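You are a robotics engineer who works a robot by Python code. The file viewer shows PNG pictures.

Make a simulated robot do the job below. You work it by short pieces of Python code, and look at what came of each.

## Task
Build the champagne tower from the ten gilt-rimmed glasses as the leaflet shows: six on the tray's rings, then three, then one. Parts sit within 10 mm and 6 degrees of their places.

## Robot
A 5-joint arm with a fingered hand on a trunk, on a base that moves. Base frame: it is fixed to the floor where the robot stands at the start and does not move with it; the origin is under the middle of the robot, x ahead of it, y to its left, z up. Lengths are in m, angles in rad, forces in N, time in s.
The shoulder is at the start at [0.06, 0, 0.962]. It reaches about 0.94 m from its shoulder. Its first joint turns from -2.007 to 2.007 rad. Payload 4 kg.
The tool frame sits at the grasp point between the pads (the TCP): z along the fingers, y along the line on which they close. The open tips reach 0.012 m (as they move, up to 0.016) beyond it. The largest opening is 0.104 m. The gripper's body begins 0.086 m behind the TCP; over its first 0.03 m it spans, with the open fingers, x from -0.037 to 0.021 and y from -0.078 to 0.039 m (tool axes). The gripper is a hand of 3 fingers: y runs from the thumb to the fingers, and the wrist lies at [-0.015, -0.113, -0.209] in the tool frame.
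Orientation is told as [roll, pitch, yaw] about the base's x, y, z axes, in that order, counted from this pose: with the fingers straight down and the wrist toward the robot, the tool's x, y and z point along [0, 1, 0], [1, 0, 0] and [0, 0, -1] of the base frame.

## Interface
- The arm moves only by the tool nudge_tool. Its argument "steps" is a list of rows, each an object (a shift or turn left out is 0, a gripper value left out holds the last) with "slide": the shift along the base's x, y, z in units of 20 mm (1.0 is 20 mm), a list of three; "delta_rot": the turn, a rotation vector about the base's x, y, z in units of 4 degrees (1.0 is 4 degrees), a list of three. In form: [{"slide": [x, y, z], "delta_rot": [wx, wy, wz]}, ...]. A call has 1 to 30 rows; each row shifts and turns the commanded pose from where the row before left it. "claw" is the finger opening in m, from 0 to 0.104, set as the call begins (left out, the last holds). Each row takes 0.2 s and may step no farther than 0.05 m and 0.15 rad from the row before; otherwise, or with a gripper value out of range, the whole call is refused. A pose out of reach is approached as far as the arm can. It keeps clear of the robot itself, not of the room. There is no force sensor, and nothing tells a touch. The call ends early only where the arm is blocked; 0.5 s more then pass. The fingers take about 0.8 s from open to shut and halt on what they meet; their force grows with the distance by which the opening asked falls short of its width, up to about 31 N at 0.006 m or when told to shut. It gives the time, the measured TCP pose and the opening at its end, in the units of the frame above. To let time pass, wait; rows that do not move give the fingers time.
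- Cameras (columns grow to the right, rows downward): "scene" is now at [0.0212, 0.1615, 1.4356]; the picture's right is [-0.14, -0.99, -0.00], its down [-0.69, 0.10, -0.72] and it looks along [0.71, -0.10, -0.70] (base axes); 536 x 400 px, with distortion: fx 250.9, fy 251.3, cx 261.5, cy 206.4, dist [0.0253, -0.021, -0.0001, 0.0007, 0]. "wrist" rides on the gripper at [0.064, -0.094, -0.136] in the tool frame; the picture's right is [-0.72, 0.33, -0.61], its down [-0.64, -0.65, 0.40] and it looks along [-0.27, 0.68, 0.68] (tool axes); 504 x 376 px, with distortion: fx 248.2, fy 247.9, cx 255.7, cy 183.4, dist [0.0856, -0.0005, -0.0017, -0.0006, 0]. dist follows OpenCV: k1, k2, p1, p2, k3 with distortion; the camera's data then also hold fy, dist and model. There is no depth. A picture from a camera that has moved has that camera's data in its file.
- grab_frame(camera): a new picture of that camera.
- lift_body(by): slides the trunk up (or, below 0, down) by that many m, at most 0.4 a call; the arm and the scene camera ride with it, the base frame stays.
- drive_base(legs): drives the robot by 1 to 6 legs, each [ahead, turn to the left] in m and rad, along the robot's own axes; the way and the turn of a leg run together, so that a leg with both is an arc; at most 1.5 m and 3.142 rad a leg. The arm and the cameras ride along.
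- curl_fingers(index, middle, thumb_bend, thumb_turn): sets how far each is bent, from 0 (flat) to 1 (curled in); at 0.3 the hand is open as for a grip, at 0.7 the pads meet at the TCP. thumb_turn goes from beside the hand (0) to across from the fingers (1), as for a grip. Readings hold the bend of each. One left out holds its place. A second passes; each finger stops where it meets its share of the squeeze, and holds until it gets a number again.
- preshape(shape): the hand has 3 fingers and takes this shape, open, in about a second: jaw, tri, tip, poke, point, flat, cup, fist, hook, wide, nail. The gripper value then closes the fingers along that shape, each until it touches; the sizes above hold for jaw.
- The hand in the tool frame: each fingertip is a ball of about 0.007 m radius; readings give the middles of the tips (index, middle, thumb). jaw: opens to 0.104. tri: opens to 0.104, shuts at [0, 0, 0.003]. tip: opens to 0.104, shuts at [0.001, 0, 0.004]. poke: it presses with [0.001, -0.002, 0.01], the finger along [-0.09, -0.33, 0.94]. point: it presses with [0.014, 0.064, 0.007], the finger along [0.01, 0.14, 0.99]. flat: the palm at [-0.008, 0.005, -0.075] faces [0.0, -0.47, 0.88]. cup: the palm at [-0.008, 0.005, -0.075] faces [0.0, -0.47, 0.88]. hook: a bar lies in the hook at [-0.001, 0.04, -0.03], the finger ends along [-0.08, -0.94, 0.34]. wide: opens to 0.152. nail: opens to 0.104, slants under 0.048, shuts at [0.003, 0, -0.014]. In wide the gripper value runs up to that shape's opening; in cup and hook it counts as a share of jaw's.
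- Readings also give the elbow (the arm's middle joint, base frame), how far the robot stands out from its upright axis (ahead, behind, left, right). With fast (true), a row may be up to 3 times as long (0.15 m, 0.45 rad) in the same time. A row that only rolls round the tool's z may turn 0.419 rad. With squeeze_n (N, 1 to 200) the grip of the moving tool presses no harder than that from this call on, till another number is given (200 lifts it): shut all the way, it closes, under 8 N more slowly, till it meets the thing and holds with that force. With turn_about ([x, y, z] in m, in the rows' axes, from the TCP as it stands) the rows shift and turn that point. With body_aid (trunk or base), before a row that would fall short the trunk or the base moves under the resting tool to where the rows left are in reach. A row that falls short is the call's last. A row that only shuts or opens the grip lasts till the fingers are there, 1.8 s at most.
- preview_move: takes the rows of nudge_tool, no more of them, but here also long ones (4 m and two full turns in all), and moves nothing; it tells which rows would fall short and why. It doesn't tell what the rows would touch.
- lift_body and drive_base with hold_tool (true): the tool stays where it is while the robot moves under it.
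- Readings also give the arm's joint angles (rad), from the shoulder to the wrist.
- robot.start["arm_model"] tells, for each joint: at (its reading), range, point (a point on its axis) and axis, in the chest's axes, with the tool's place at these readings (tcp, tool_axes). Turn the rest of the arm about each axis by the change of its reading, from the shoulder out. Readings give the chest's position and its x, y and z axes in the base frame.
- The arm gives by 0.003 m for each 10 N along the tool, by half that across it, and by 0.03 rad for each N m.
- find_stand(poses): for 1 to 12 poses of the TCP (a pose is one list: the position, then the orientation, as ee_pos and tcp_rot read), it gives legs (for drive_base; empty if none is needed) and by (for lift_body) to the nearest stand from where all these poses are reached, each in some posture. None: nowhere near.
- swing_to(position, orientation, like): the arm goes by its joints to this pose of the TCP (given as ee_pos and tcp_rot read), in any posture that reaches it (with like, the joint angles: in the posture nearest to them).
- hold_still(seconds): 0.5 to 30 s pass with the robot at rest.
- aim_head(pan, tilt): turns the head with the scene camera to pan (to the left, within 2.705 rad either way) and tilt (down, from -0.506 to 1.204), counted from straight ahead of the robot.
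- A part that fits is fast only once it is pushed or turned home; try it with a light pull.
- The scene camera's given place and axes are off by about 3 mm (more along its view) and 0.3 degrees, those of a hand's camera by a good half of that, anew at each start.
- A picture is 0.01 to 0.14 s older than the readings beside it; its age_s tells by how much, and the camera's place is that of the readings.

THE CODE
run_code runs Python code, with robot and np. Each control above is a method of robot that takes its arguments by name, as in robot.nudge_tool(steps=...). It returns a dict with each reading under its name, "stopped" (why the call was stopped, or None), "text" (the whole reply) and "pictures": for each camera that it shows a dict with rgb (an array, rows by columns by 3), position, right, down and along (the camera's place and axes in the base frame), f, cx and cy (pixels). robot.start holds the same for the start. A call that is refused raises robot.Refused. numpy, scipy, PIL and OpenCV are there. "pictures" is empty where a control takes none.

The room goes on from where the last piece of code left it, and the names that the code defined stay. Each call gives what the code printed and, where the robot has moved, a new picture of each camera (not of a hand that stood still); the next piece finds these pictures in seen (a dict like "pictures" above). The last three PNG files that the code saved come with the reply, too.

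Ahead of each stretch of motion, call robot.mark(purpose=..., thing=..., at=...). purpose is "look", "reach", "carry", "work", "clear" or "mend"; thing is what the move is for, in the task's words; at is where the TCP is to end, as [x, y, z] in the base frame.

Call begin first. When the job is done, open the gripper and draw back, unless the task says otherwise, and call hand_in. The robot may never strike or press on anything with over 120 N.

Request:
begin()

```text
The code runs in /workdir/runs/start0.
time_s: 0.0
ee_pos: [0.2963, -0.577, 1.0191]
tcp_rot: [-0.003, 0.001, -1.201]
gripper_width: 0.1038
shape: jaw
bend: [0.3, 0.3, 0.3, 0.97]
fingertips: [[0.0064, 0.0584, 0.0031], [-0.0102, 0.0586, 0.004], [-0.0002, -0.0588, 0.0021]]
joint angles: [1.206, 0.363, 0.0, 1.417, 0.0, 0.716, -0.005]
elbow: [0.1164, -0.1447, 1.2663]
trunk travel left (down, up): [-0.475, 0.515]
robot x, y, heading: [0.0014, 0.0002, -0.0]
stands out: [0.335, 0.286, 0.326, 0.655]
chest position: [0.0008, 0.0004, 0.9623]
chest axes: [[1.0, 0.0, 0.0], [0.0, 1.0, 0.0001], [0.0, -0.0001, 1.0]]
head pan, tilt: [-0.138, 0.771]
at 0 s; pictures: scene, wrist
```

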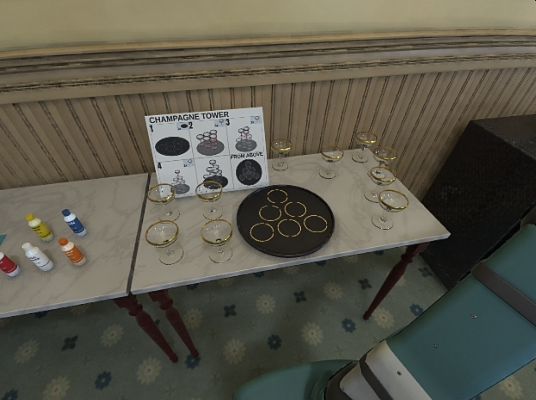

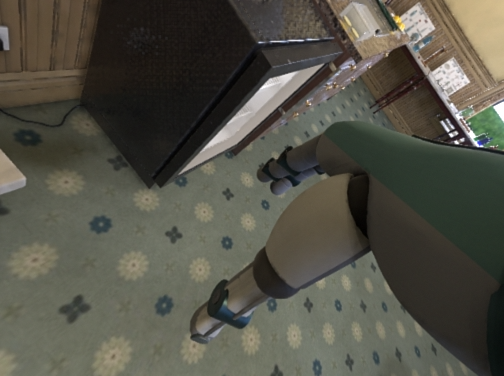

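```python
import numpy as np, cv2
from PIL import Image
print(robot.start.keys())
for k,v in robot.start.items():
    if k!='pictures': print(k, v)
p=robot.start['pictures']['scene']
print({k:v for k,v in p.items() if k!='rgb'})
im=Image.fromarray(p['rgb'])
im.crop((130,90,460,290)).resize((1650,1000),Image.LANCZOS).save('a.png')
im.crop((135,100,275,205)).resize((1400,1050),Image.LANCZOS).save('b.png')
print([m for m in dir(robot) if not m.startswith('_')])
```

```text
dict_keys(['stopped', 'text', 'time_s', 'ee_pos', 'tcp_rot', 'gripper_width', 'shape', 'bend', 'fingertips', 'joint angles', 'elbow', 'trunk travel left (down, up)', 'robot x, y, heading', 'stands out', 'chest position', 'chest axes', 'head pan, tilt', 'pictures', 'arm_model'])
stopped None
text time_s: 0.0
ee_pos: [0.2963, -0.577, 1.0191]
tcp_rot: [-0.003, 0.001, -1.201]
gripper_width: 0.1038
shape: jaw
bend: [0.3, 0.3, 0.3, 0.97]
fingertips: [[0.0064, 0.0584, 0.0031], [-0.0102, 0.0586, 0.004], [-0.0002, -0.0588, 0.0021]]
joint angles: [1.206, 0.363, 0.0, 1.417, 0.0, 0.716, -0.005]
elbow: [0.1164, -0.1447, 1.2663]
trunk travel left (down, up): [-0.475, 0.515]
robot x, y, heading: [0.0014, 0.0002, -0.0]
stands out: [0.335, 0.286, 0.326, 0.655]
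chest position: [0.0008, 0.0004, 0.9623]
chest axes: [[1.0, 0.0, 0.0], [0.0, 1.0, 0.0001], [0.0, -0.0001, 1.0]]
head pan, tilt: [-0.138, 0.771]
time_s 0.0
ee_pos [0.2963, -0.577, 1.0191]
tcp_rot [-0.003, 0.001, -1.201]
gripper_width 0.1038
shape jaw
bend [0.3, 0.3, 0.3, 0.97]
fingertips [[0.0064, 0.0584, 0.0031], [-0.0102, 0.0586, 0.004], [-0.0002, -0.0588, 0.0021]]
joint angles [1.206, 0.363, 0.0, 1.417, 0.0, 0.716, -0.005]
elbow [0.1164, -0.1447, 1.2663]
trunk travel left (down, up) [-0.475, 0.515]
robot x, y, heading [0.0014, 0.0002, -0.0]
stands out [0.335, 0.286, 0.326, 0.655]
chest position [0.0008, 0.0004, 0.9623]
chest axes [[1.0, 0.0, 0.0], [0.0, 1.0, 0.0001], [0.0, -0.0001, 1.0]]
head pan, tilt [-0.138, 0.771]
arm_model {'at': [1.2062, 0.36268, 0.0, 1.41791, 0.0, 0.71506, -0.00506], 'range': [[-1.95477, 1.95477], [-0.31416, 2.70526], [0.0, 0.0], [0.03491, 2.56563], [0.0, 0.0], [-2.00713, 2.00713], [-3.00197, 3.00197]], 'point': [[0.06, 0.0001, -0.0999], [0.06, 0.0001, 0.0001], [0.0729, -0.0337, 0.0953], [0.1154, -0.145, 0.3041], [0.1577, -0.256, 0.317], [0.2418, -0.4764, 0.2668], [0.2569, -0.5157, 0.2109]], 'axis': [[0.0, -0.0001, -1.0], [0.9343, 0.3566, 0.0], [0.0, 0.0, 0.0], [0.9343, 0.3566, 0.0], [0.0, 0.0, 0.0], [0.9343, 0.3566, 0.0], [0.2146, -0.5624, -0.7985]], 'slides': [False, False, False, False, False, False, False], 'tcp': [0.2962, -0.5771, 0.0576], 'tool_axes': [[0.9328, 0.3603, -0.0031], [0.3603, -0.9328, 0.0002], [-0.0028, -0.0013, -1.0]]}
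{'position': array([0.0212, 0.1615, 1.4356]), 'right': array([-1.373e-01, -9.905e-01, -1.000e-04]), 'down': array([-0.6905,  0.0957, -0.717 ]), 'along': array([ 0.7102, -0.0984, -0.6971]), 'f': 250.9, 'cx': 261.5, 'cy': 206.4, 'fy': 251.3, 'dist': array([ 0.0253, -0.021 , -0.0001,  0.0007,  0.    ]), 'model': 'radial', 'age_s': 0.019}
['Refused', 'start']
at 0 s; pictures: a.png, b.png
```

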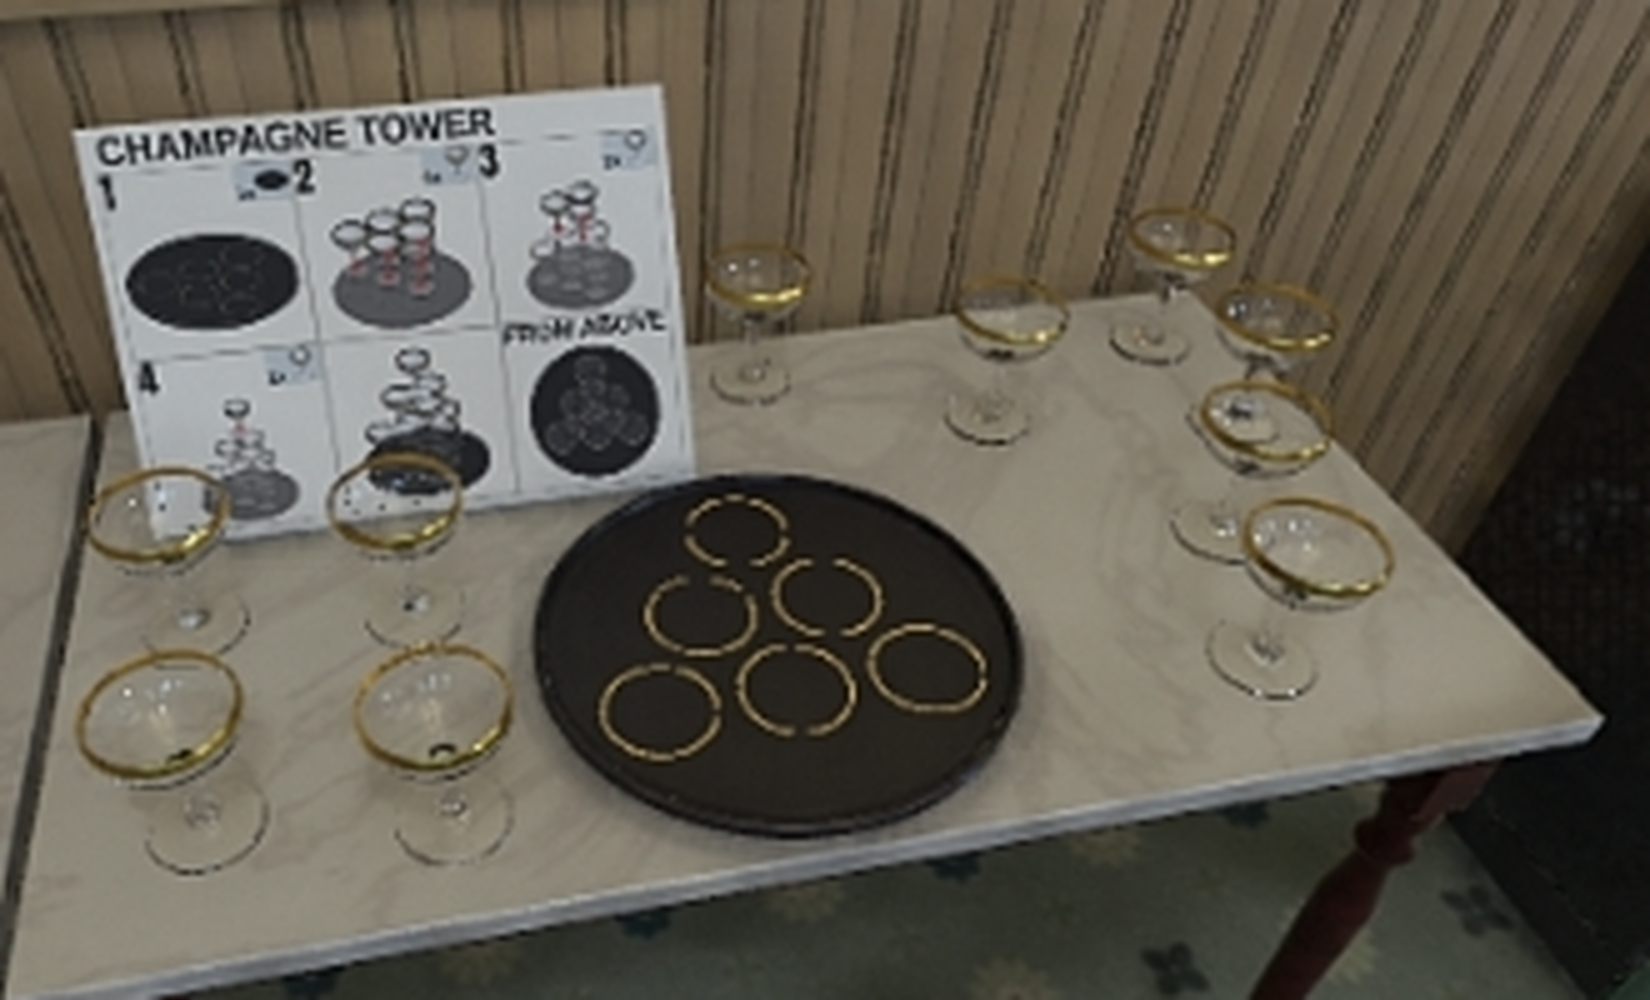

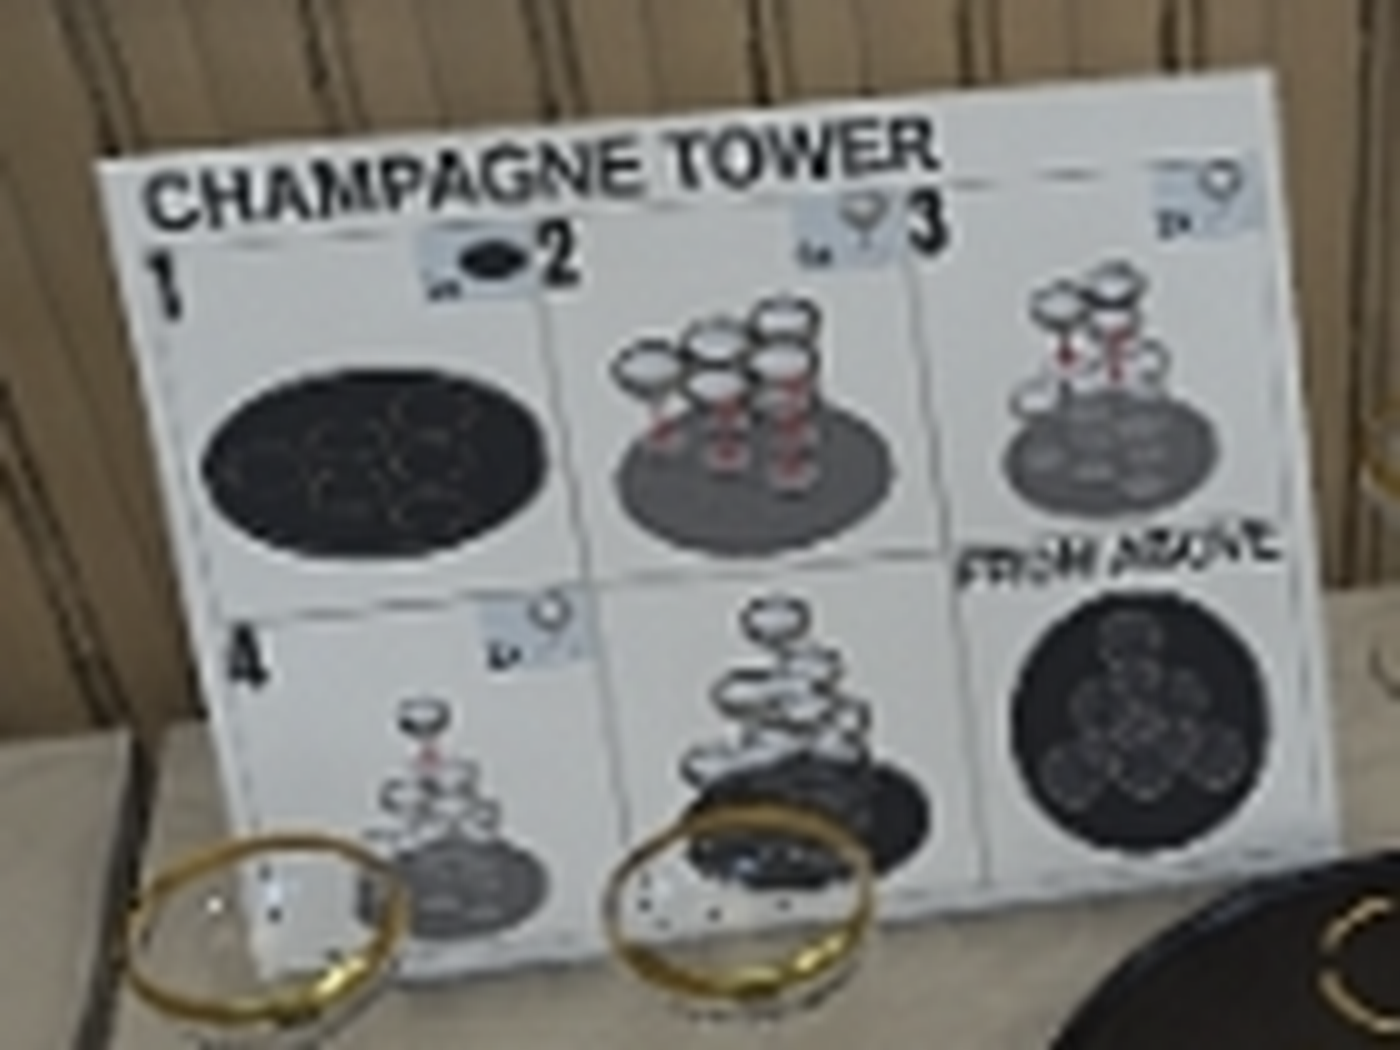

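```python
from scipy.spatial.transform import Rotation as Rot
from scipy.optimize import least_squares
import pickle
np.set_printoptions(precision=4,suppress=True,linewidth=150)
def camR(p):
    R=np.array([p['right'],p['down'],p['along']],float)
    U,_,Vt=np.linalg.svd(R); return U@Vt
def camK(p): return np.array([[p['f'],0,p['cx']],[0,p.get('fy',p['f']),p['cy']],[0,0,1.]])
def proj(p,X):
    X=np.atleast_2d(np.array(X,float)); c=(X-p['position'])@camR(p).T
    x=c[:,0]/c[:,2]; y=c[:,1]/c[:,2]; k1,k2,p1,p2,k3=p['dist']; r2=x*x+y*y
    d=1+k1*r2+k2*r2**2+k3*r2**3
    xd=x*d+2*p1*x*y+p2*(r2+2*x*x); yd=y*d+p1*(r2+2*y*y)+2*p2*x*y
    return np.c_[p['f']*xd+p['cx'],p['fy']*yd+p['cy']]
def ray(p,uv):
    uv=np.atleast_2d(np.array(uv,float))
    n=cv2.undistortPoints(uv.reshape(-1,1,2),camK(p),np.array(p['dist'],float)).reshape(-1,2)
    d=np.c_[n,np.ones(len(n))]@camR(p); return d/np.linalg.norm(d,axis=1)[:,None]
def onz(p,uv,z):
    d=ray(p,uv); t=(z-p['position'][2])/d[:,2]; return p['position']+d*t[:,None]
S0=robot.start['pictures']['scene']
def a2uv(x,y): return [130+(x+.5)/5-.5,90+(y+.5)/5-.5]
print('leg foot',onz(S0,[365,318],0), 'left legs',onz(S0,[[196,358],[174,361]],0))
for z in [0.65,0.7,0.75,0.8]:
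    print(z,'corner',onz(S0,[a2uv(1602,715),a2uv(1185,292),[130,291]],z))
im=Image.fromarray(S0['rgb'])
im.crop((330,200,470,340)).resize((1120,1120),Image.LANCZOS).save('a.png')
im.crop((100,260,240,380)).resize((1120,960),Image.LANCZOS).save('b.png')
im.resize((1608,1200),Image.LANCZOS).save('c.png')
```

```text
leg foot [[ 0.5162 -0.4926  0.    ]] left legs [[0.4441 0.437  0.    ]
 [0.4459 0.5454 0.    ]]
0.65 corner [[ 0.5677 -0.6797  0.65  ]
 [ 1.2226 -0.6266  0.65  ]
 [ 0.4828  0.5388  0.65  ]]
0.7 corner [[ 0.533  -0.6262  0.7   ]
 [ 1.1461 -0.5765  0.7   ]
 [ 0.4535  0.5148  0.7   ]]
0.75 corner [[ 0.4982 -0.5727  0.75  ]
 [ 1.0696 -0.5263  0.75  ]
 [ 0.4241  0.4908  0.75  ]]
0.8 corner [[ 0.4634 -0.5191  0.8   ]
 [ 0.9932 -0.4762  0.8   ]
 [ 0.3947  0.4668  0.8   ]]
at 0 s; pictures: a.png, b.png, c.png
```

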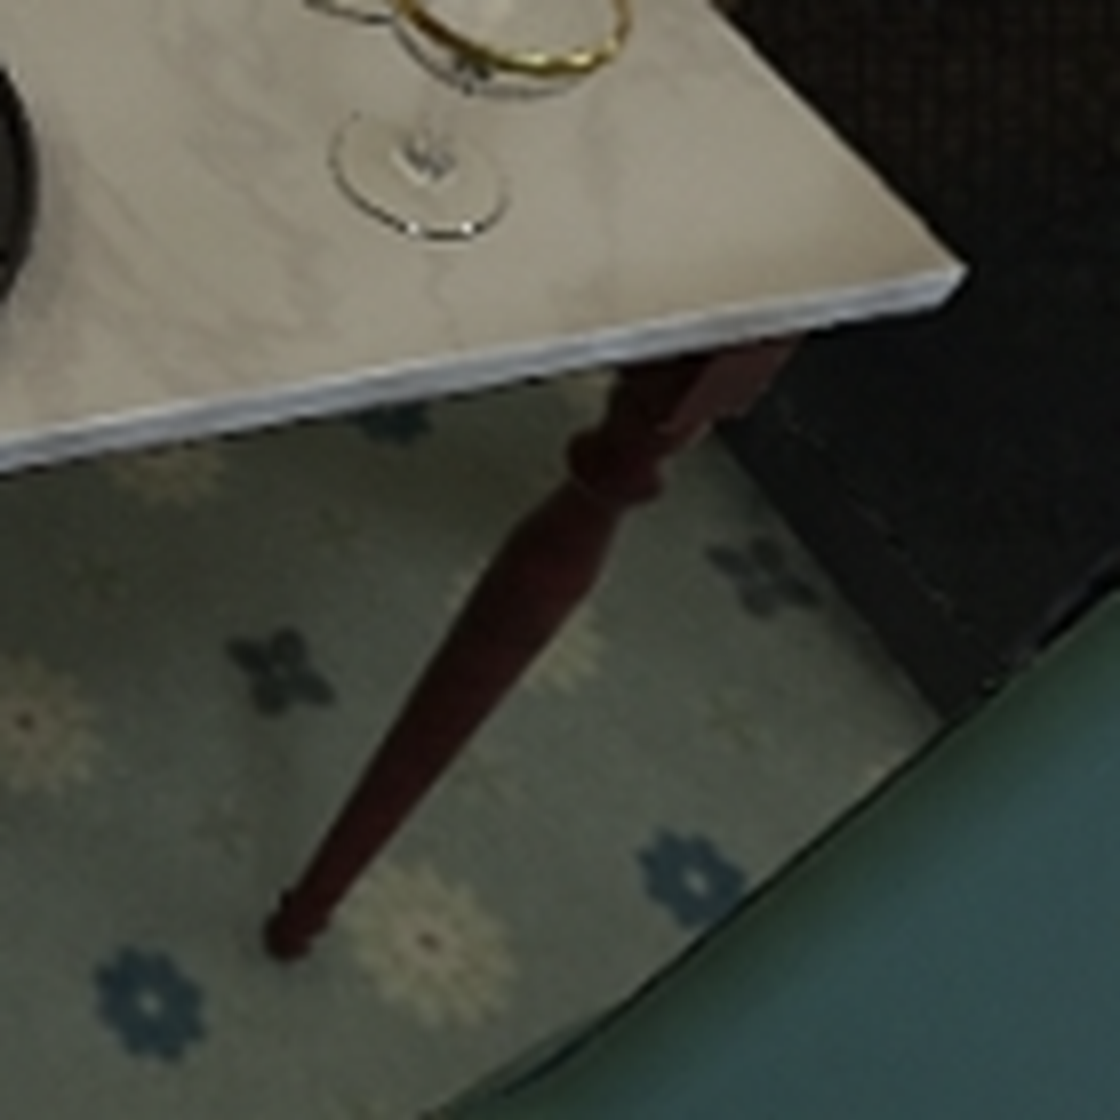

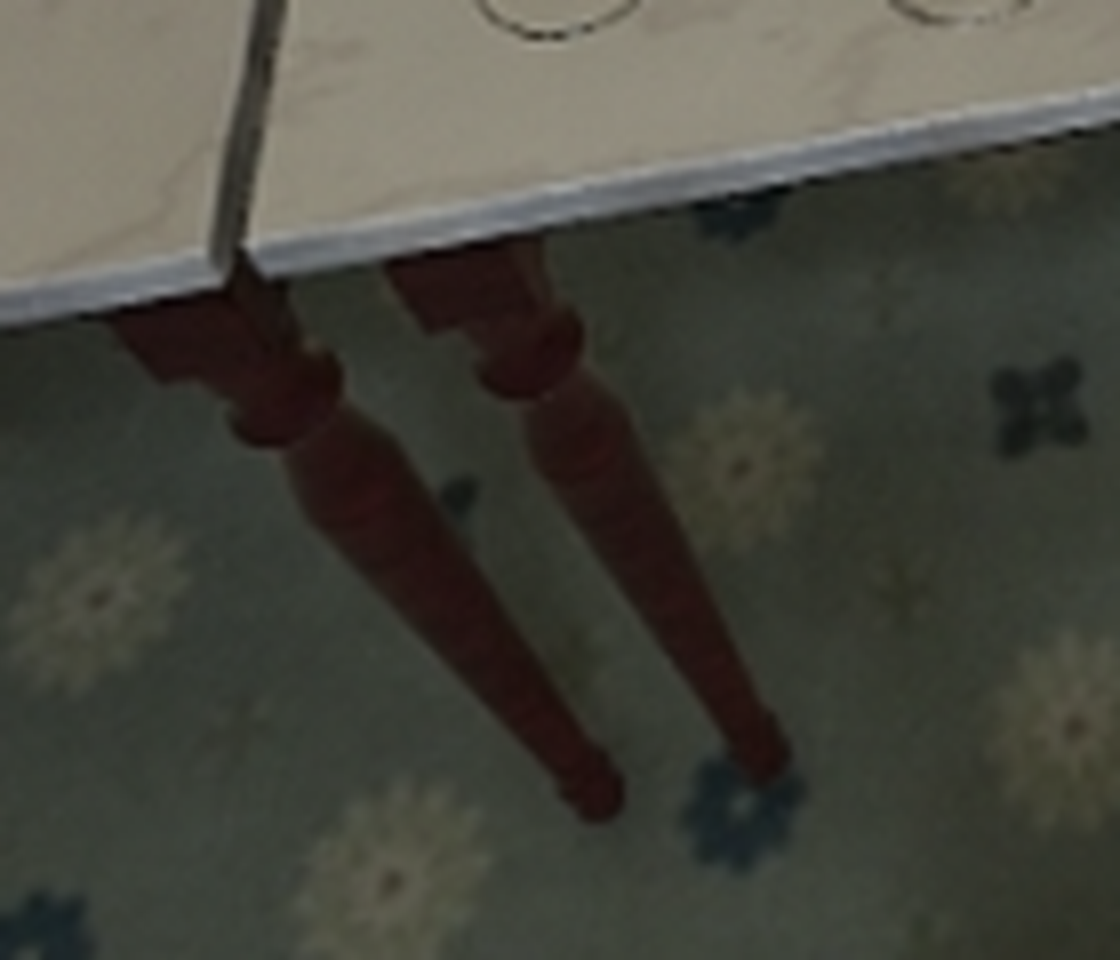

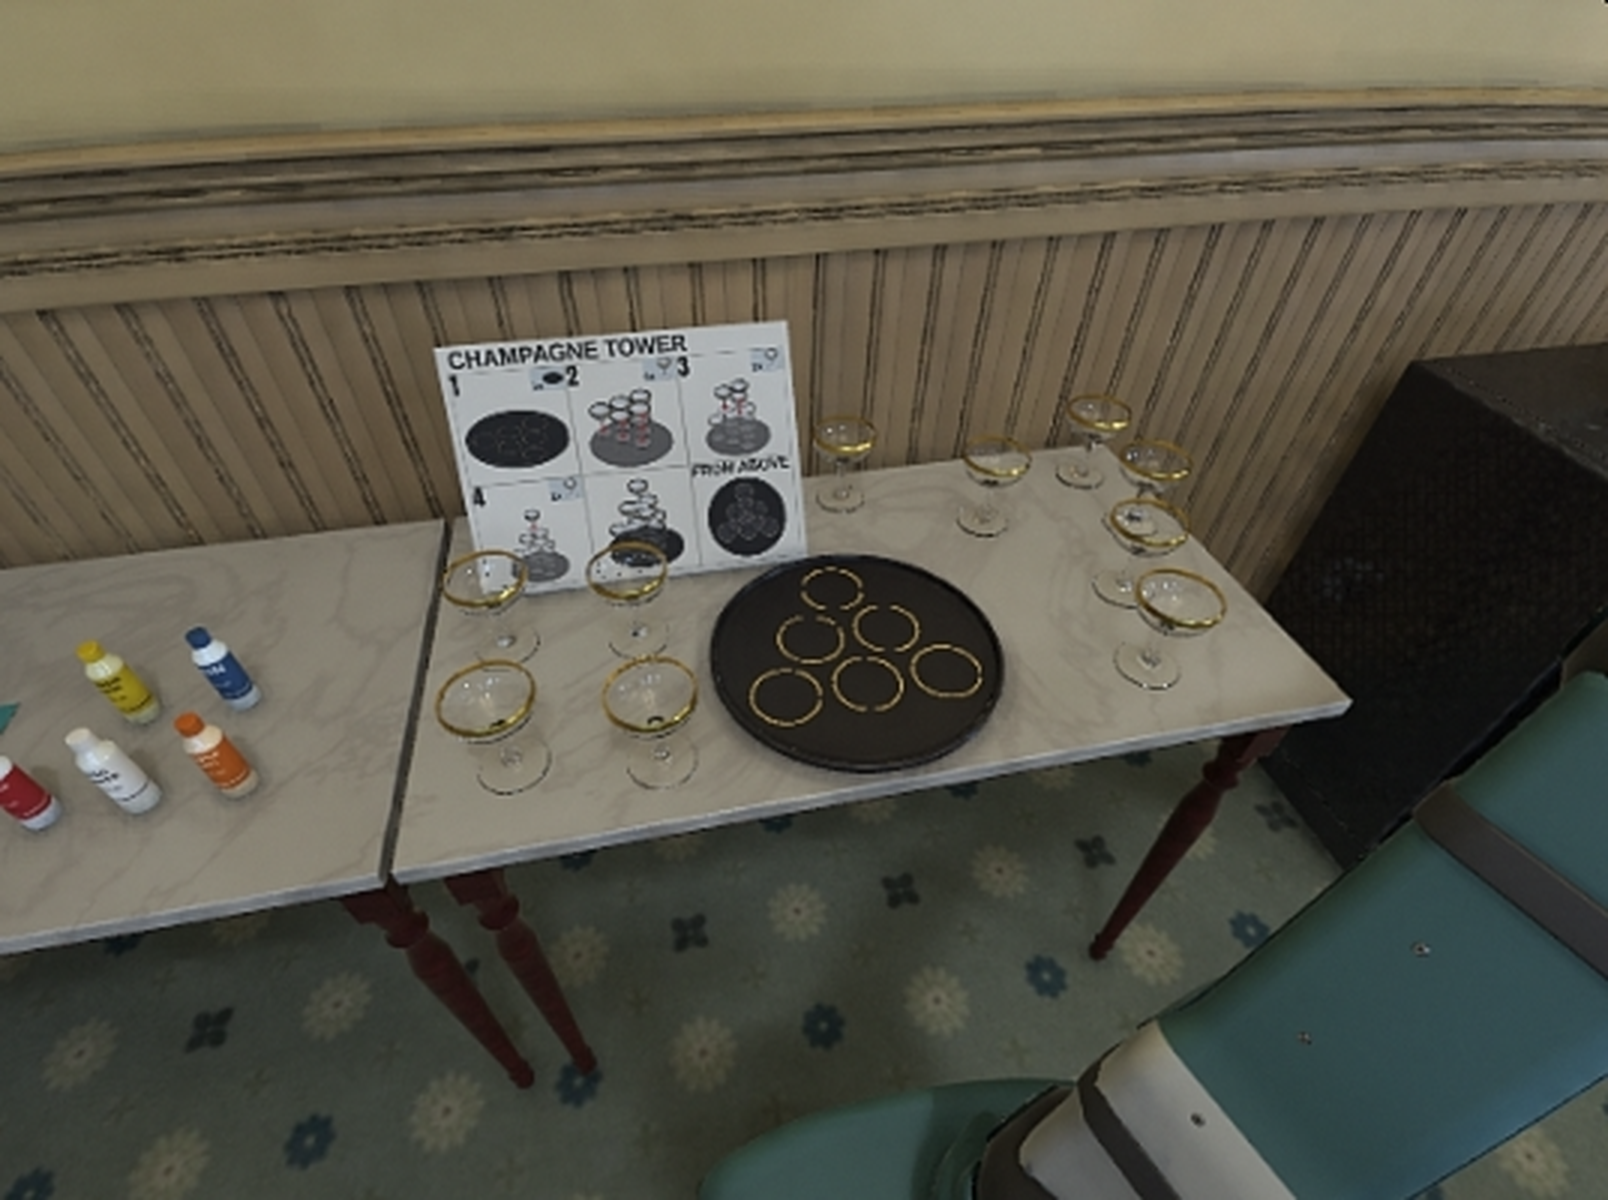

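```python
W0=robot.start['pictures']['wrist']
print({k:v for k,v in W0.items() if k!='rgb'})
Image.fromarray(W0['rgb']).crop((0,130,80,210)).resize((960,960),Image.BICUBIC).save('a.png')
Image.fromarray(W0['rgb']).resize((1512,1128),Image.BICUBIC).save('c.png')
fr=[robot.grab_frame(camera='scene')['pictures']['scene'] for i in range(8)]
print(fr[0]['position'],fr[-1]['position'],fr[-1]['along'])
avg=np.mean([f['rgb'].astype(float) for f in fr],0)
print(np.std([f['rgb'].astype(float) for f in fr],0).mean())
Image.fromarray(avg.astype(np.uint8)).crop((130,120,430,280)).resize((1800,960),Image.BICUBIC).save('b.png')
```

```text
{'position': array([ 0.3224, -0.4653,  1.1561]), 'right': array([-0.5508, -0.5634,  0.6158]), 'down': array([-0.8346,  0.3768, -0.4018]), 'along': array([-0.0056, -0.7352, -0.6778]), 'f': 248.2, 'cx': 255.7, 'cy': 183.4, 'fy': 247.9, 'dist': array([ 0.0856, -0.0005, -0.0017, -0.0006,  0.    ]), 'model': 'radial', 'age_s': 0.045}
[0.0212 0.1615 1.4356] [0.0212 0.1615 1.4356] [ 0.7102 -0.0984 -0.6971]
0.6913300042368428
at 0 s; pictures: a.png, c.png, b.png
```

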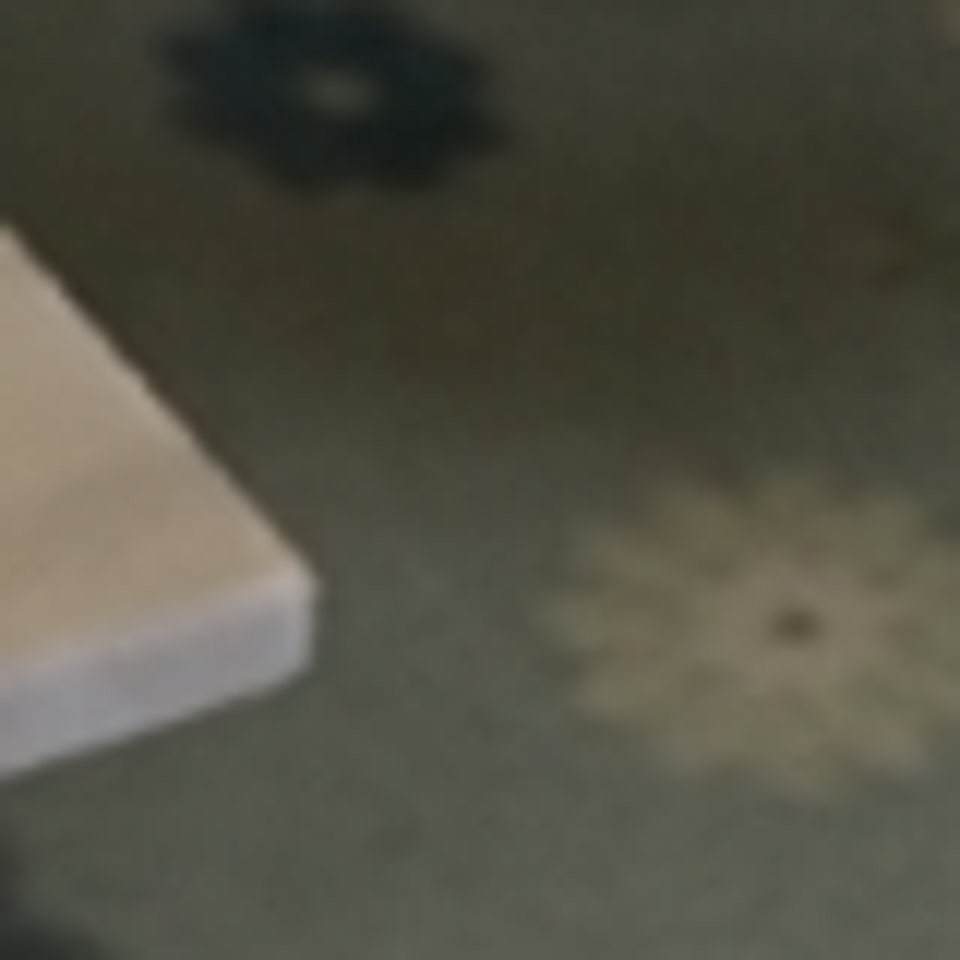

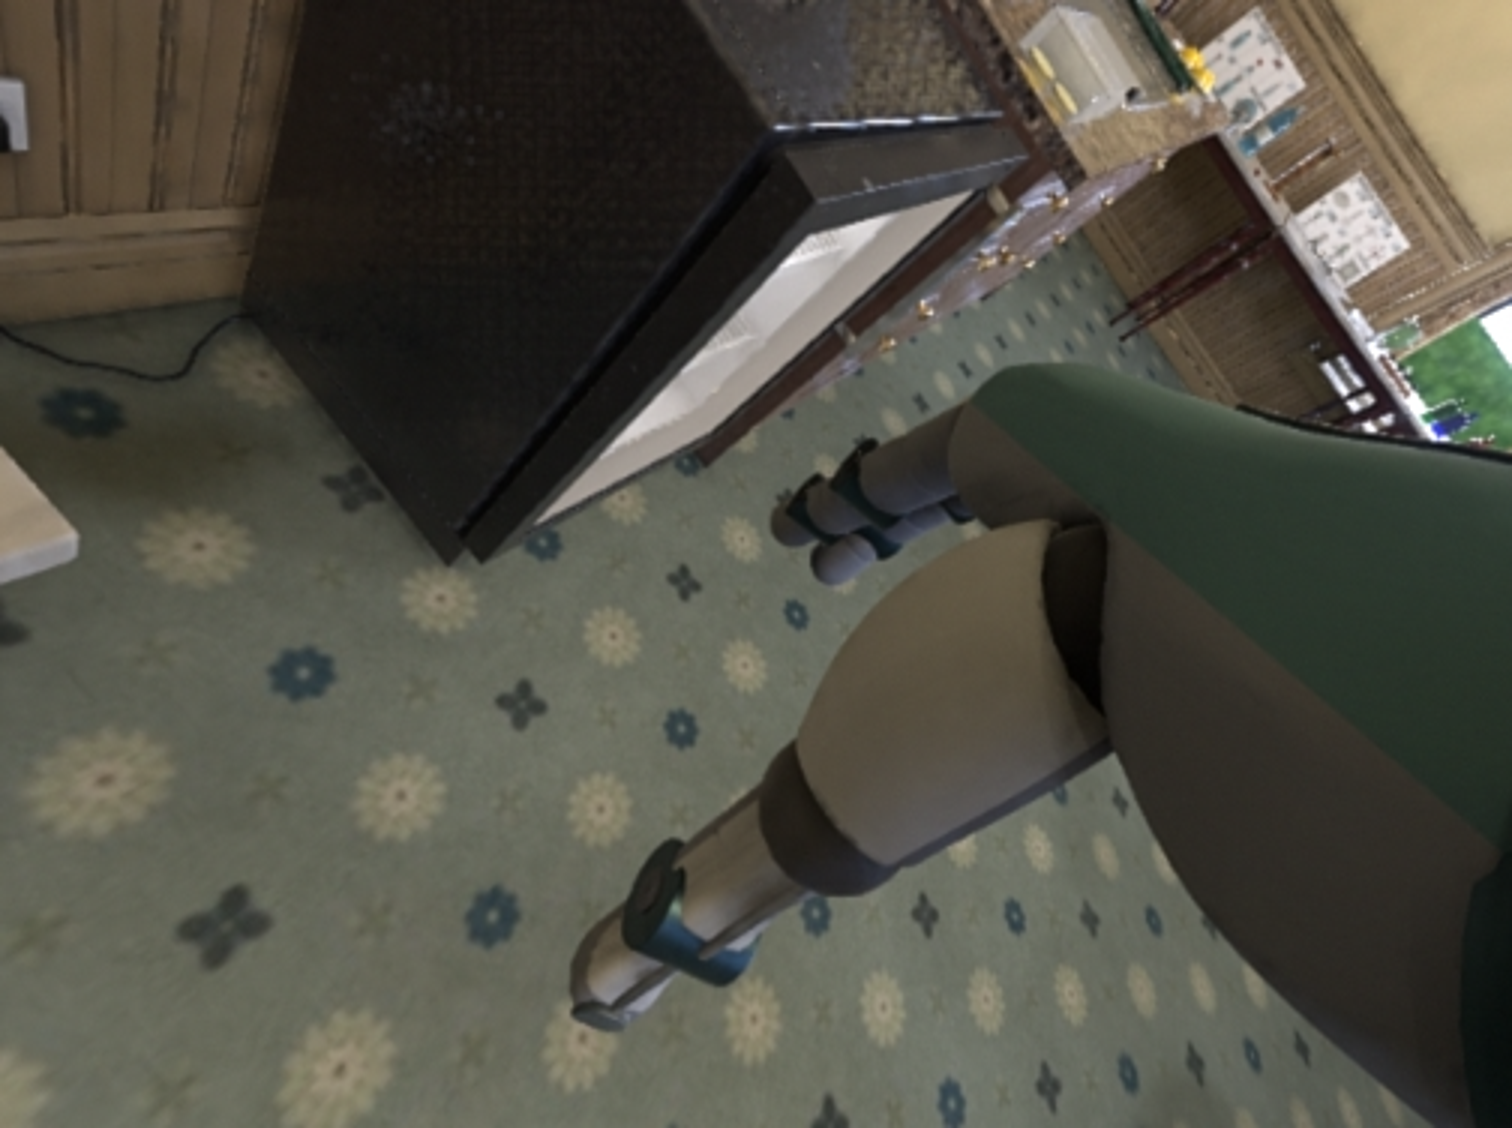

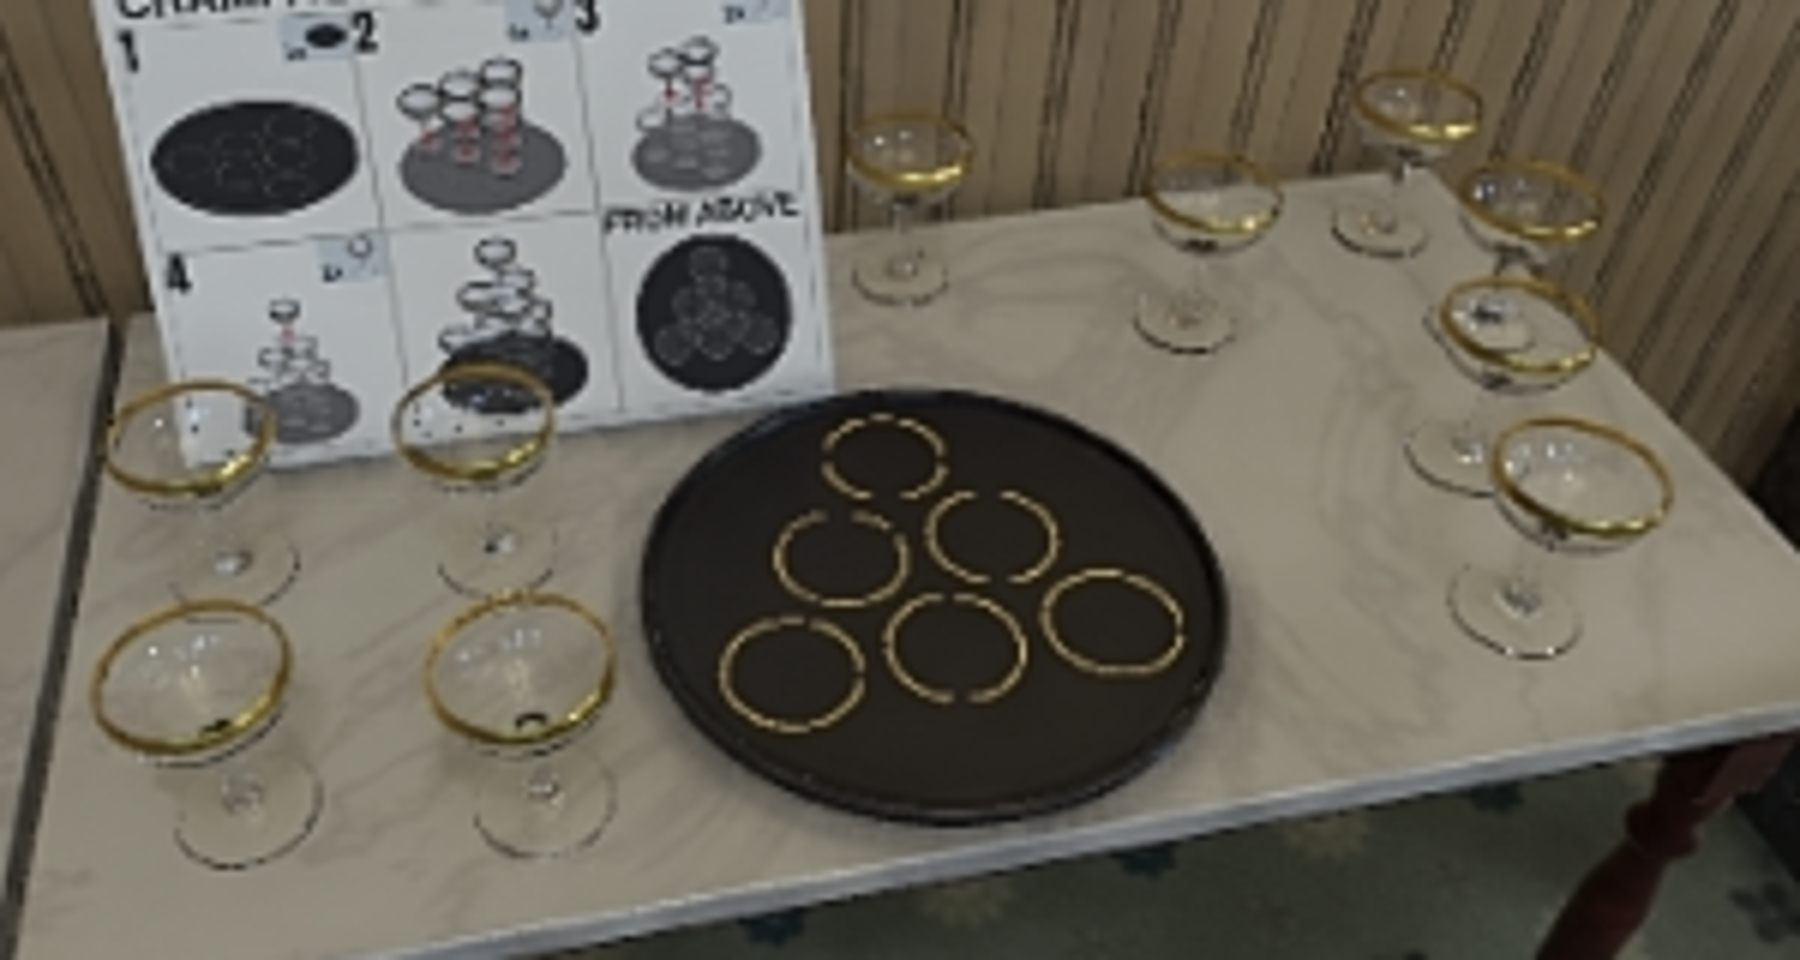

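```python
def tri(obs):
    A=np.zeros((3,3)); b=np.zeros(3)
    for p,uv in obs:
        d=ray(p,uv)[0]; M=np.eye(3)-np.outer(d,d); A+=M; b+=M@p['position']
    X=np.linalg.solve(A,b); return X,[ (proj(p,X)[0]-uv).round(1) for p,uv in obs]
print(tri([(S0,[330+968/8-.5,200+266/8-.5]),(W0,[318/12-.5,130+578/12-.5])]))
S0a=dict(S0); S0a['rgb']=avg.round().astype(np.uint8)
def gold(rgb):
    f=rgb.astype(float); R,G,B=f[...,0],f[...,1],f[...,2]
    return (R+G)/2-B
g=gold(S0a['rgb'])
Image.fromarray(np.clip(g*3,0,255).astype(np.uint8)).crop((130,120,430,280)).resize((1800,960),Image.NEAREST).save('a.png')
def b2uv(x,y): return [130+(x+.5)/6-.5,120+(y+.5)/6-.5]
zt=0.775
rimpx={'L1':(192,675),'L2':(521,667),'L3':(188,436),'L4':(474,421),'R1':(1581,476),'R2':(1520,325),'R3':(1531,201),'R4':(1416,104),'R5':(1214,191),'R6':(909,150)}
footpx={'L1':(246,808),'L2':(544,800),'L3':(233,572),'L4':(497,553),'R1':(1515,608),'R2':(1467,456),'R4':(1378,225),'R5':(1186,318),'R6':(900,275)}
for k in footpx:
    f=onz(S0,b2uv(*footpx[k]),zt+0.002)[0]; d=ray(S0,b2uv(*rimpx[k]))[0]
    t=((f-S0['position'])[:2]@d[:2])/(d[:2]@d[:2]); r=S0['position']+t*d
    print(k,f,r,r[2]-zt)
ringpx={'A':(884,456),'B1':(841,558),'B2':(992,537),'C1':(792,674),'C2':(955,647),'C3':(1112,622)}
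for k in ringpx: print(k,onz(S0,b2uv(*ringpx[k]),zt+0.005))
print('rim w',np.linalg.norm(np.diff(onz(S0,[b2uv(425,675),b2uv(616,655)],zt+0.12),axis=0)))
print('foot w',np.linalg.norm(np.diff(onz(S0,[b2uv(474,808),b2uv(614,792)],zt),axis=0)))
print('leaflet',onz(S0,[b2uv(188,472),b2uv(836,400)],zt))
```

```text
(array([ 0.4775, -0.545 ,  0.777 ]), [array([0.2, 0.2]), array([-0.8, -0.6])])
L1 [0.5182 0.381  0.777 ] [0.5187 0.3798 0.8838] 0.10879747054128086
L2 [0.5015 0.2266 0.777 ] [0.5017 0.2254 0.8842] 0.1092337025888156
L3 [0.6947 0.4094 0.777 ] [0.6957 0.4067 0.8845] 0.10945960910609076
L4 [0.6891 0.2515 0.777 ] [0.6892 0.2501 0.8826] 0.10764681050890001
R1 [ 0.5608 -0.3436  0.777 ] [ 0.5606 -0.3438  0.8824] 0.10741548267634538
R2 [ 0.6917 -0.3768  0.777 ] [ 0.6924 -0.3759  0.8823] 0.10733511434176612
R4 [ 0.9574 -0.4309  0.777 ] [ 0.9577 -0.4305  0.8805] 0.10546110151670529
R5 [ 0.8619 -0.2442  0.777 ] [ 0.8621 -0.2437  0.8826] 0.10763920253998638
R6 [ 0.9437 -0.0488  0.777 ] [ 0.9435 -0.0497  0.8826] 0.10762854003436917
A [[0.741  0.0008 0.78  ]]
B1 [[0.6529 0.0435 0.78  ]]
B2 [[ 0.658  -0.0517  0.78  ]]
C1 [[0.5663 0.0857 0.78  ]]
C2 [[ 0.5734 -0.0099  0.78  ]]
C3 [[ 0.5797 -0.1047  0.78  ]]
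rim w 0.08869863016209967
foot w 0.07340308422347665
leaflet [[0.7931 0.4502 0.775 ]
 [0.8077 0.0217 0.775 ]]
at 0 s; pictures: a.png
```

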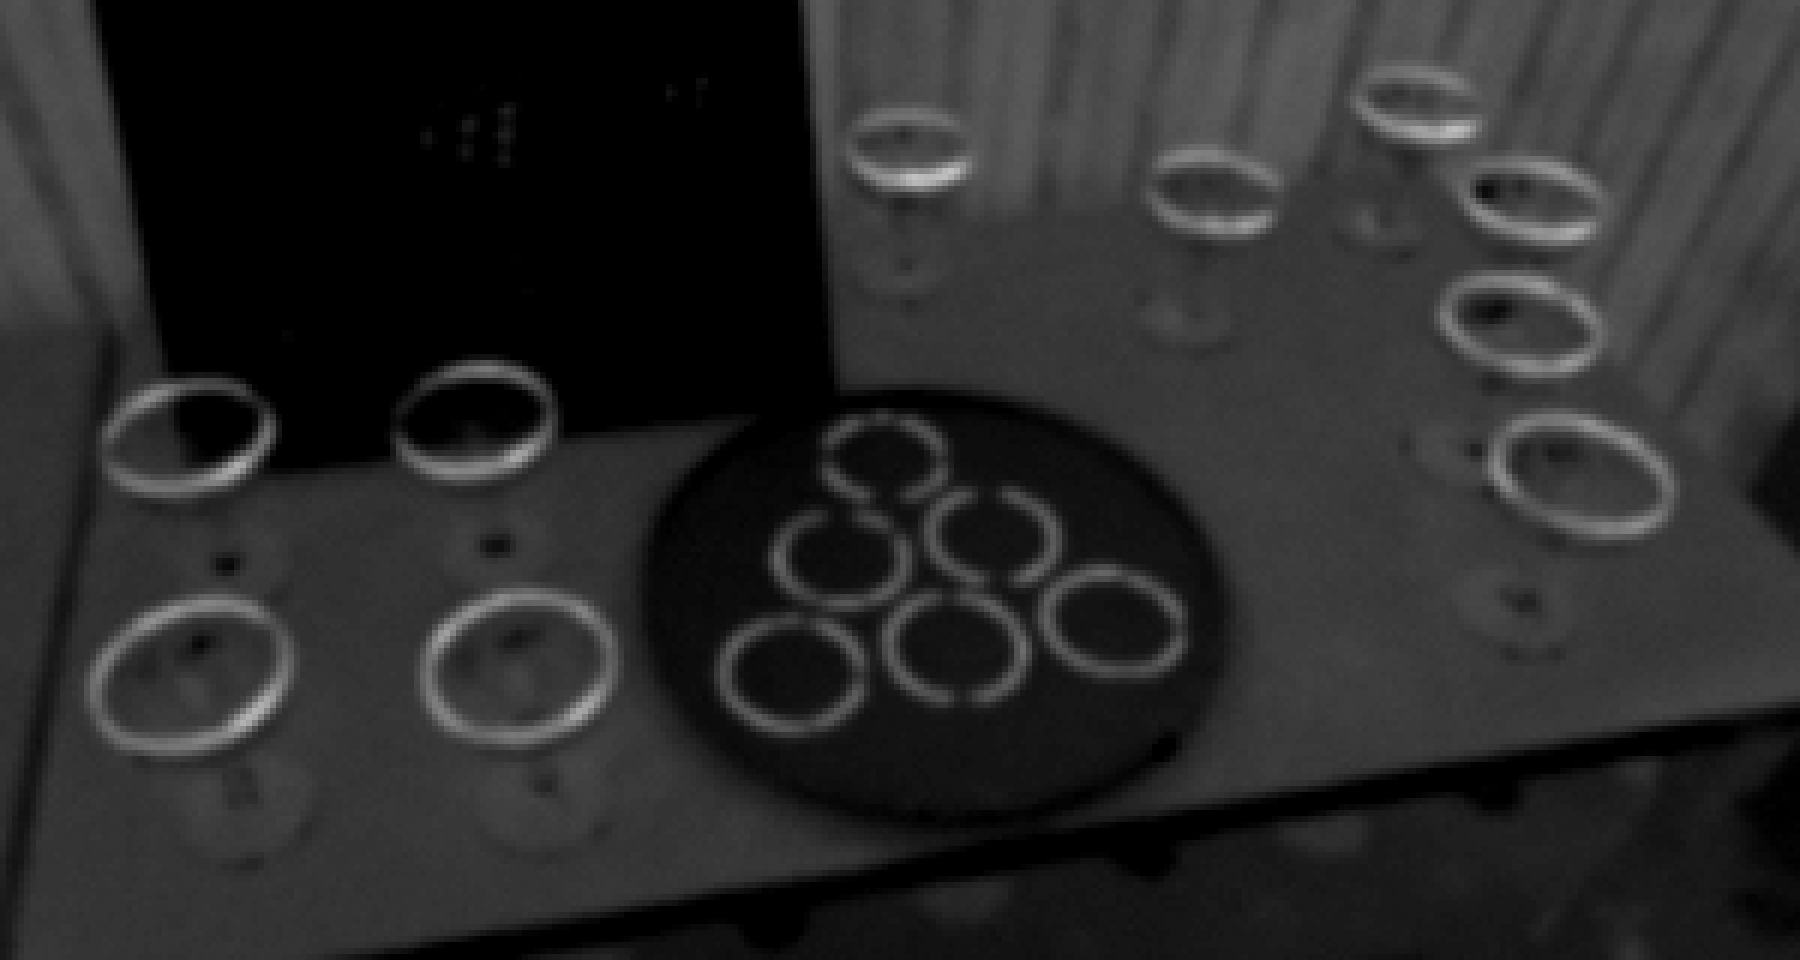

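```python
from scipy.ndimage import map_coordinates
def circ(c,r,n=72,nrm=None):
    a=np.linspace(0,2*np.pi,n,endpoint=False); P=np.c_[r*np.cos(a),r*np.sin(a),0*a]
    if nrm is not None:
        P=Rot.from_rotvec([nrm[0],nrm[1],0]).apply(P)
    return P+np.array(c)
def ridge(p,c,r,w=3.0,n=72,thr=10,g=None,nrm=None):
    if g is None: g=gold(p['rgb'])
    P=circ(c,r,n,nrm); depth=(P-p['position'])@camR(p)[2]
    uv=proj(p,P); t=np.roll(uv,-1,0)-np.roll(uv,1,0); t/=np.linalg.norm(t,axis=1)[:,None]; nn=np.c_[t[:,1],-t[:,0]]
    s=np.arange(-w,w+.01,.25); out=[]
    H,Wd=g.shape
    for i in range(n):
        if depth[i]<0.03: continue
        q=uv[i]+s[:,None]*nn[i]
        if q.min()<1 or q[:,0].max()>Wd-2 or q[:,1].max()>H-2: continue
        v=map_coordinates(g,[q[:,1],q[:,0]],order=1)
        k=v.argmax()
        if k<2 or k>len(s)-3: continue
        bl=v[:k].min(); br=v[k:].min()
        if v[k]-max(bl,br)<thr: continue
        hl=(v[k]+bl)/2; hr=(v[k]+br)/2
        a=k
        while v[a]>hl: a-=1
        b=k
        while v[b]>hr: b+=1
        sa=s[a]+.25*(hl-v[a])/(v[a+1]-v[a]); sb=s[b]-.25*(hr-v[b])/(v[b-1]-v[b])
        out.append(np.r_[uv[i]+(sa+sb)/2*nn[i],sb-sa,i])
    return np.array(out).reshape(-1,4)
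def cres(p,pts,c,r,nrm=None):
    uv=proj(p,circ(c,r,240,nrm)); d=np.linalg.norm(pts[:,None,:2]-uv[None],axis=2); k=d.argmin(1)
    t=uv[(k+1)%240]-uv[k-1]; t/=np.linalg.norm(t,axis=1)[:,None]
    e=pts[:,:2]-uv[k]; return e[:,0]*t[:,1]-e[:,1]*t[:,0]
def fitc(p,c,r,free='xyr',w=3.0,it=3,thr=10):
    v=np.r_[c,r].astype(float); idx=['xyzr'.index(ch) for ch in free]; g=gold(p['rgb'])
    for _ in range(it):
        pts=ridge(p,v[:3],v[3],w,thr=thr,g=g)
        if len(pts)<8: return v,pts,9
        def f(x):
            u=v.copy(); u[idx]=x; return cres(p,pts,u[:3],u[3])
        s=least_squares(f,v[idx],loss='soft_l1',f_scale=0.4,x_scale=1e-3); v[idx]=s.x
    return v,pts,np.sqrt(np.mean(s.fun**2))
G={};RG={}
for k in rimpx:
    c=onz(S0,b2uv(*rimpx[k]),0.885)[0]; v,pts,e=fitc(S0a,c,0.045); G[k]=v[:3]; print(k,v,len(pts),round(e,2))
for k in ringpx:
    c=onz(S0,b2uv(*ringpx[k]),0.782)[0]; v,pts,e=fitc(S0a,c,0.041,w=2.2); RG[k]=v[:3]; print(k,v,len(pts),round(e,2))
for a,b in [('A','B1'),('A','B2'),('B1','B2'),('B1','C1'),('B1','C2'),('B2','C2'),('B2','C3'),('C1','C2'),('C2','C3')]:
    d=RG[a]-RG[b]; print(a,b,round(np.linalg.norm(d),4),round(np.degrees(np.arctan2(d[1],d[0])),1))
# leaflet lean: top corners assuming rectangular
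bl,br=onz(S0,[b2uv(188,472),b2uv(836,400)],0.777)
dl=ray(S0,a2uv(76,130))[0]; dr=ray(S0,a2uv(661,85))[0]; e=(bl-br)/np.linalg.norm(bl-br)
for d,b in((dl,bl),(dr,br)):
    t=((b-S0['position'])@e)/(d@e); print(b,S0['position']+t*d)
for z in (0.98,1.0,1.02,1.04): 
    q=onz(S0,[a2uv(76,130),a2uv(661,85)],z); print(z,q.ravel(),np.linalg.norm(q[0]-q[1]),np.linalg.norm(bl-br))

R0=np.array([[0,1,0],[1,0,0],[0,0,-1.]]).T
def rpy2R(rpy): return Rot.from_euler('xyz',rpy).as_matrix()@R0
def R2rpy(R): return Rot.from_matrix(R@R0.T).as_euler('xyz')
am=robot.start['arm_model']; TA=np.array(am['tool_axes']).T
print(TA.T, rpy2R(robot.start['tcp_rot']).T)
WR=TA.T@(np.array(am['point'][5])-am['tcp']); AX=TA.T@np.array(am['axis'][6]); print(WR,AX,TA.T@(np.array(am['point'][6])-am['tcp']))
```

```text
L1 [0.5195 0.38   0.885  0.0435] 70 0.08
L2 [0.5033 0.2261 0.885  0.0434] 72 0.07
L3 [0.6968 0.4073 0.885  0.0433] 66 0.1
L4 [0.6891 0.25   0.885  0.0431] 67 0.1
R1 [ 0.5608 -0.3427  0.885   0.0431] 68 0.1
R2 [ 0.692  -0.375   0.885   0.0431] 67 0.16
R3 [ 0.8207 -0.4482  0.885   0.0433] 51 0.09
R4 [ 0.9529 -0.4293  0.885   0.0436] 40 0.06
R5 [ 0.8595 -0.2413  0.885   0.0437] 47 0.11
R6 [ 0.9446 -0.0502  0.885   0.0434] 46 0.09
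A [0.7377 0.0018 0.782  0.0387] 42 0.07
B1 [0.651  0.0439 0.782  0.041 ] 6 9
B2 [ 0.6579 -0.0514  0.782   0.0382] 57 0.07
C1 [0.5662 0.0856 0.782  0.0389] 62 0.05
C2 [ 0.5725 -0.0095  0.782   0.0385] 60 0.08
C3 [ 0.5788 -0.1045  0.782   0.0386] 68 0.06
A B1 0.0964 -25.9
A B2 0.0959 33.7
B1 B2 0.0956 94.1
B1 C1 0.0945 -26.2
B1 C2 0.0949 34.2
B2 C2 0.0951 -26.2
B2 C3 0.0953 33.8
C1 C2 0.0954 93.8
C2 C3 0.0952 93.8
[0.7907 0.4494 0.777 ] [0.9406 0.4545 1.0402]
[0.8053 0.0222 0.777 ] [0.9769 0.028  1.0338]
0.98 [1.0805 0.499  0.98   1.105  0.0101 0.98  ] 0.4895306556231686 0.42745681457450135
1.0 [1.034  0.4842 1.     1.0574 0.0168 1.    ] 0.46804116240002686 0.42745681457450135
1.02 [0.9875 0.4694 1.02   1.0098 0.0234 1.02  ] 0.44655166917688516 0.42745681457450135
1.04 [0.941  0.4546 1.04   0.9622 0.0301 1.04  ] 0.42506217595374335 0.42745681457450135
[[ 0.9328  0.3603 -0.0031]
 [ 0.3603 -0.9328  0.0002]
 [-0.0028 -0.0013 -1.    ]] [[ 0.9324  0.3614 -0.003 ]
 [ 0.3614 -0.9324 -0.001 ]
 [-0.0032 -0.0002 -1.    ]]
[-0.0151 -0.1135 -0.2092] [0.     0.6018 0.7986] [-0.015  -0.0714 -0.1533]
at 0 s; pictures: none, as the robot has not moved
```

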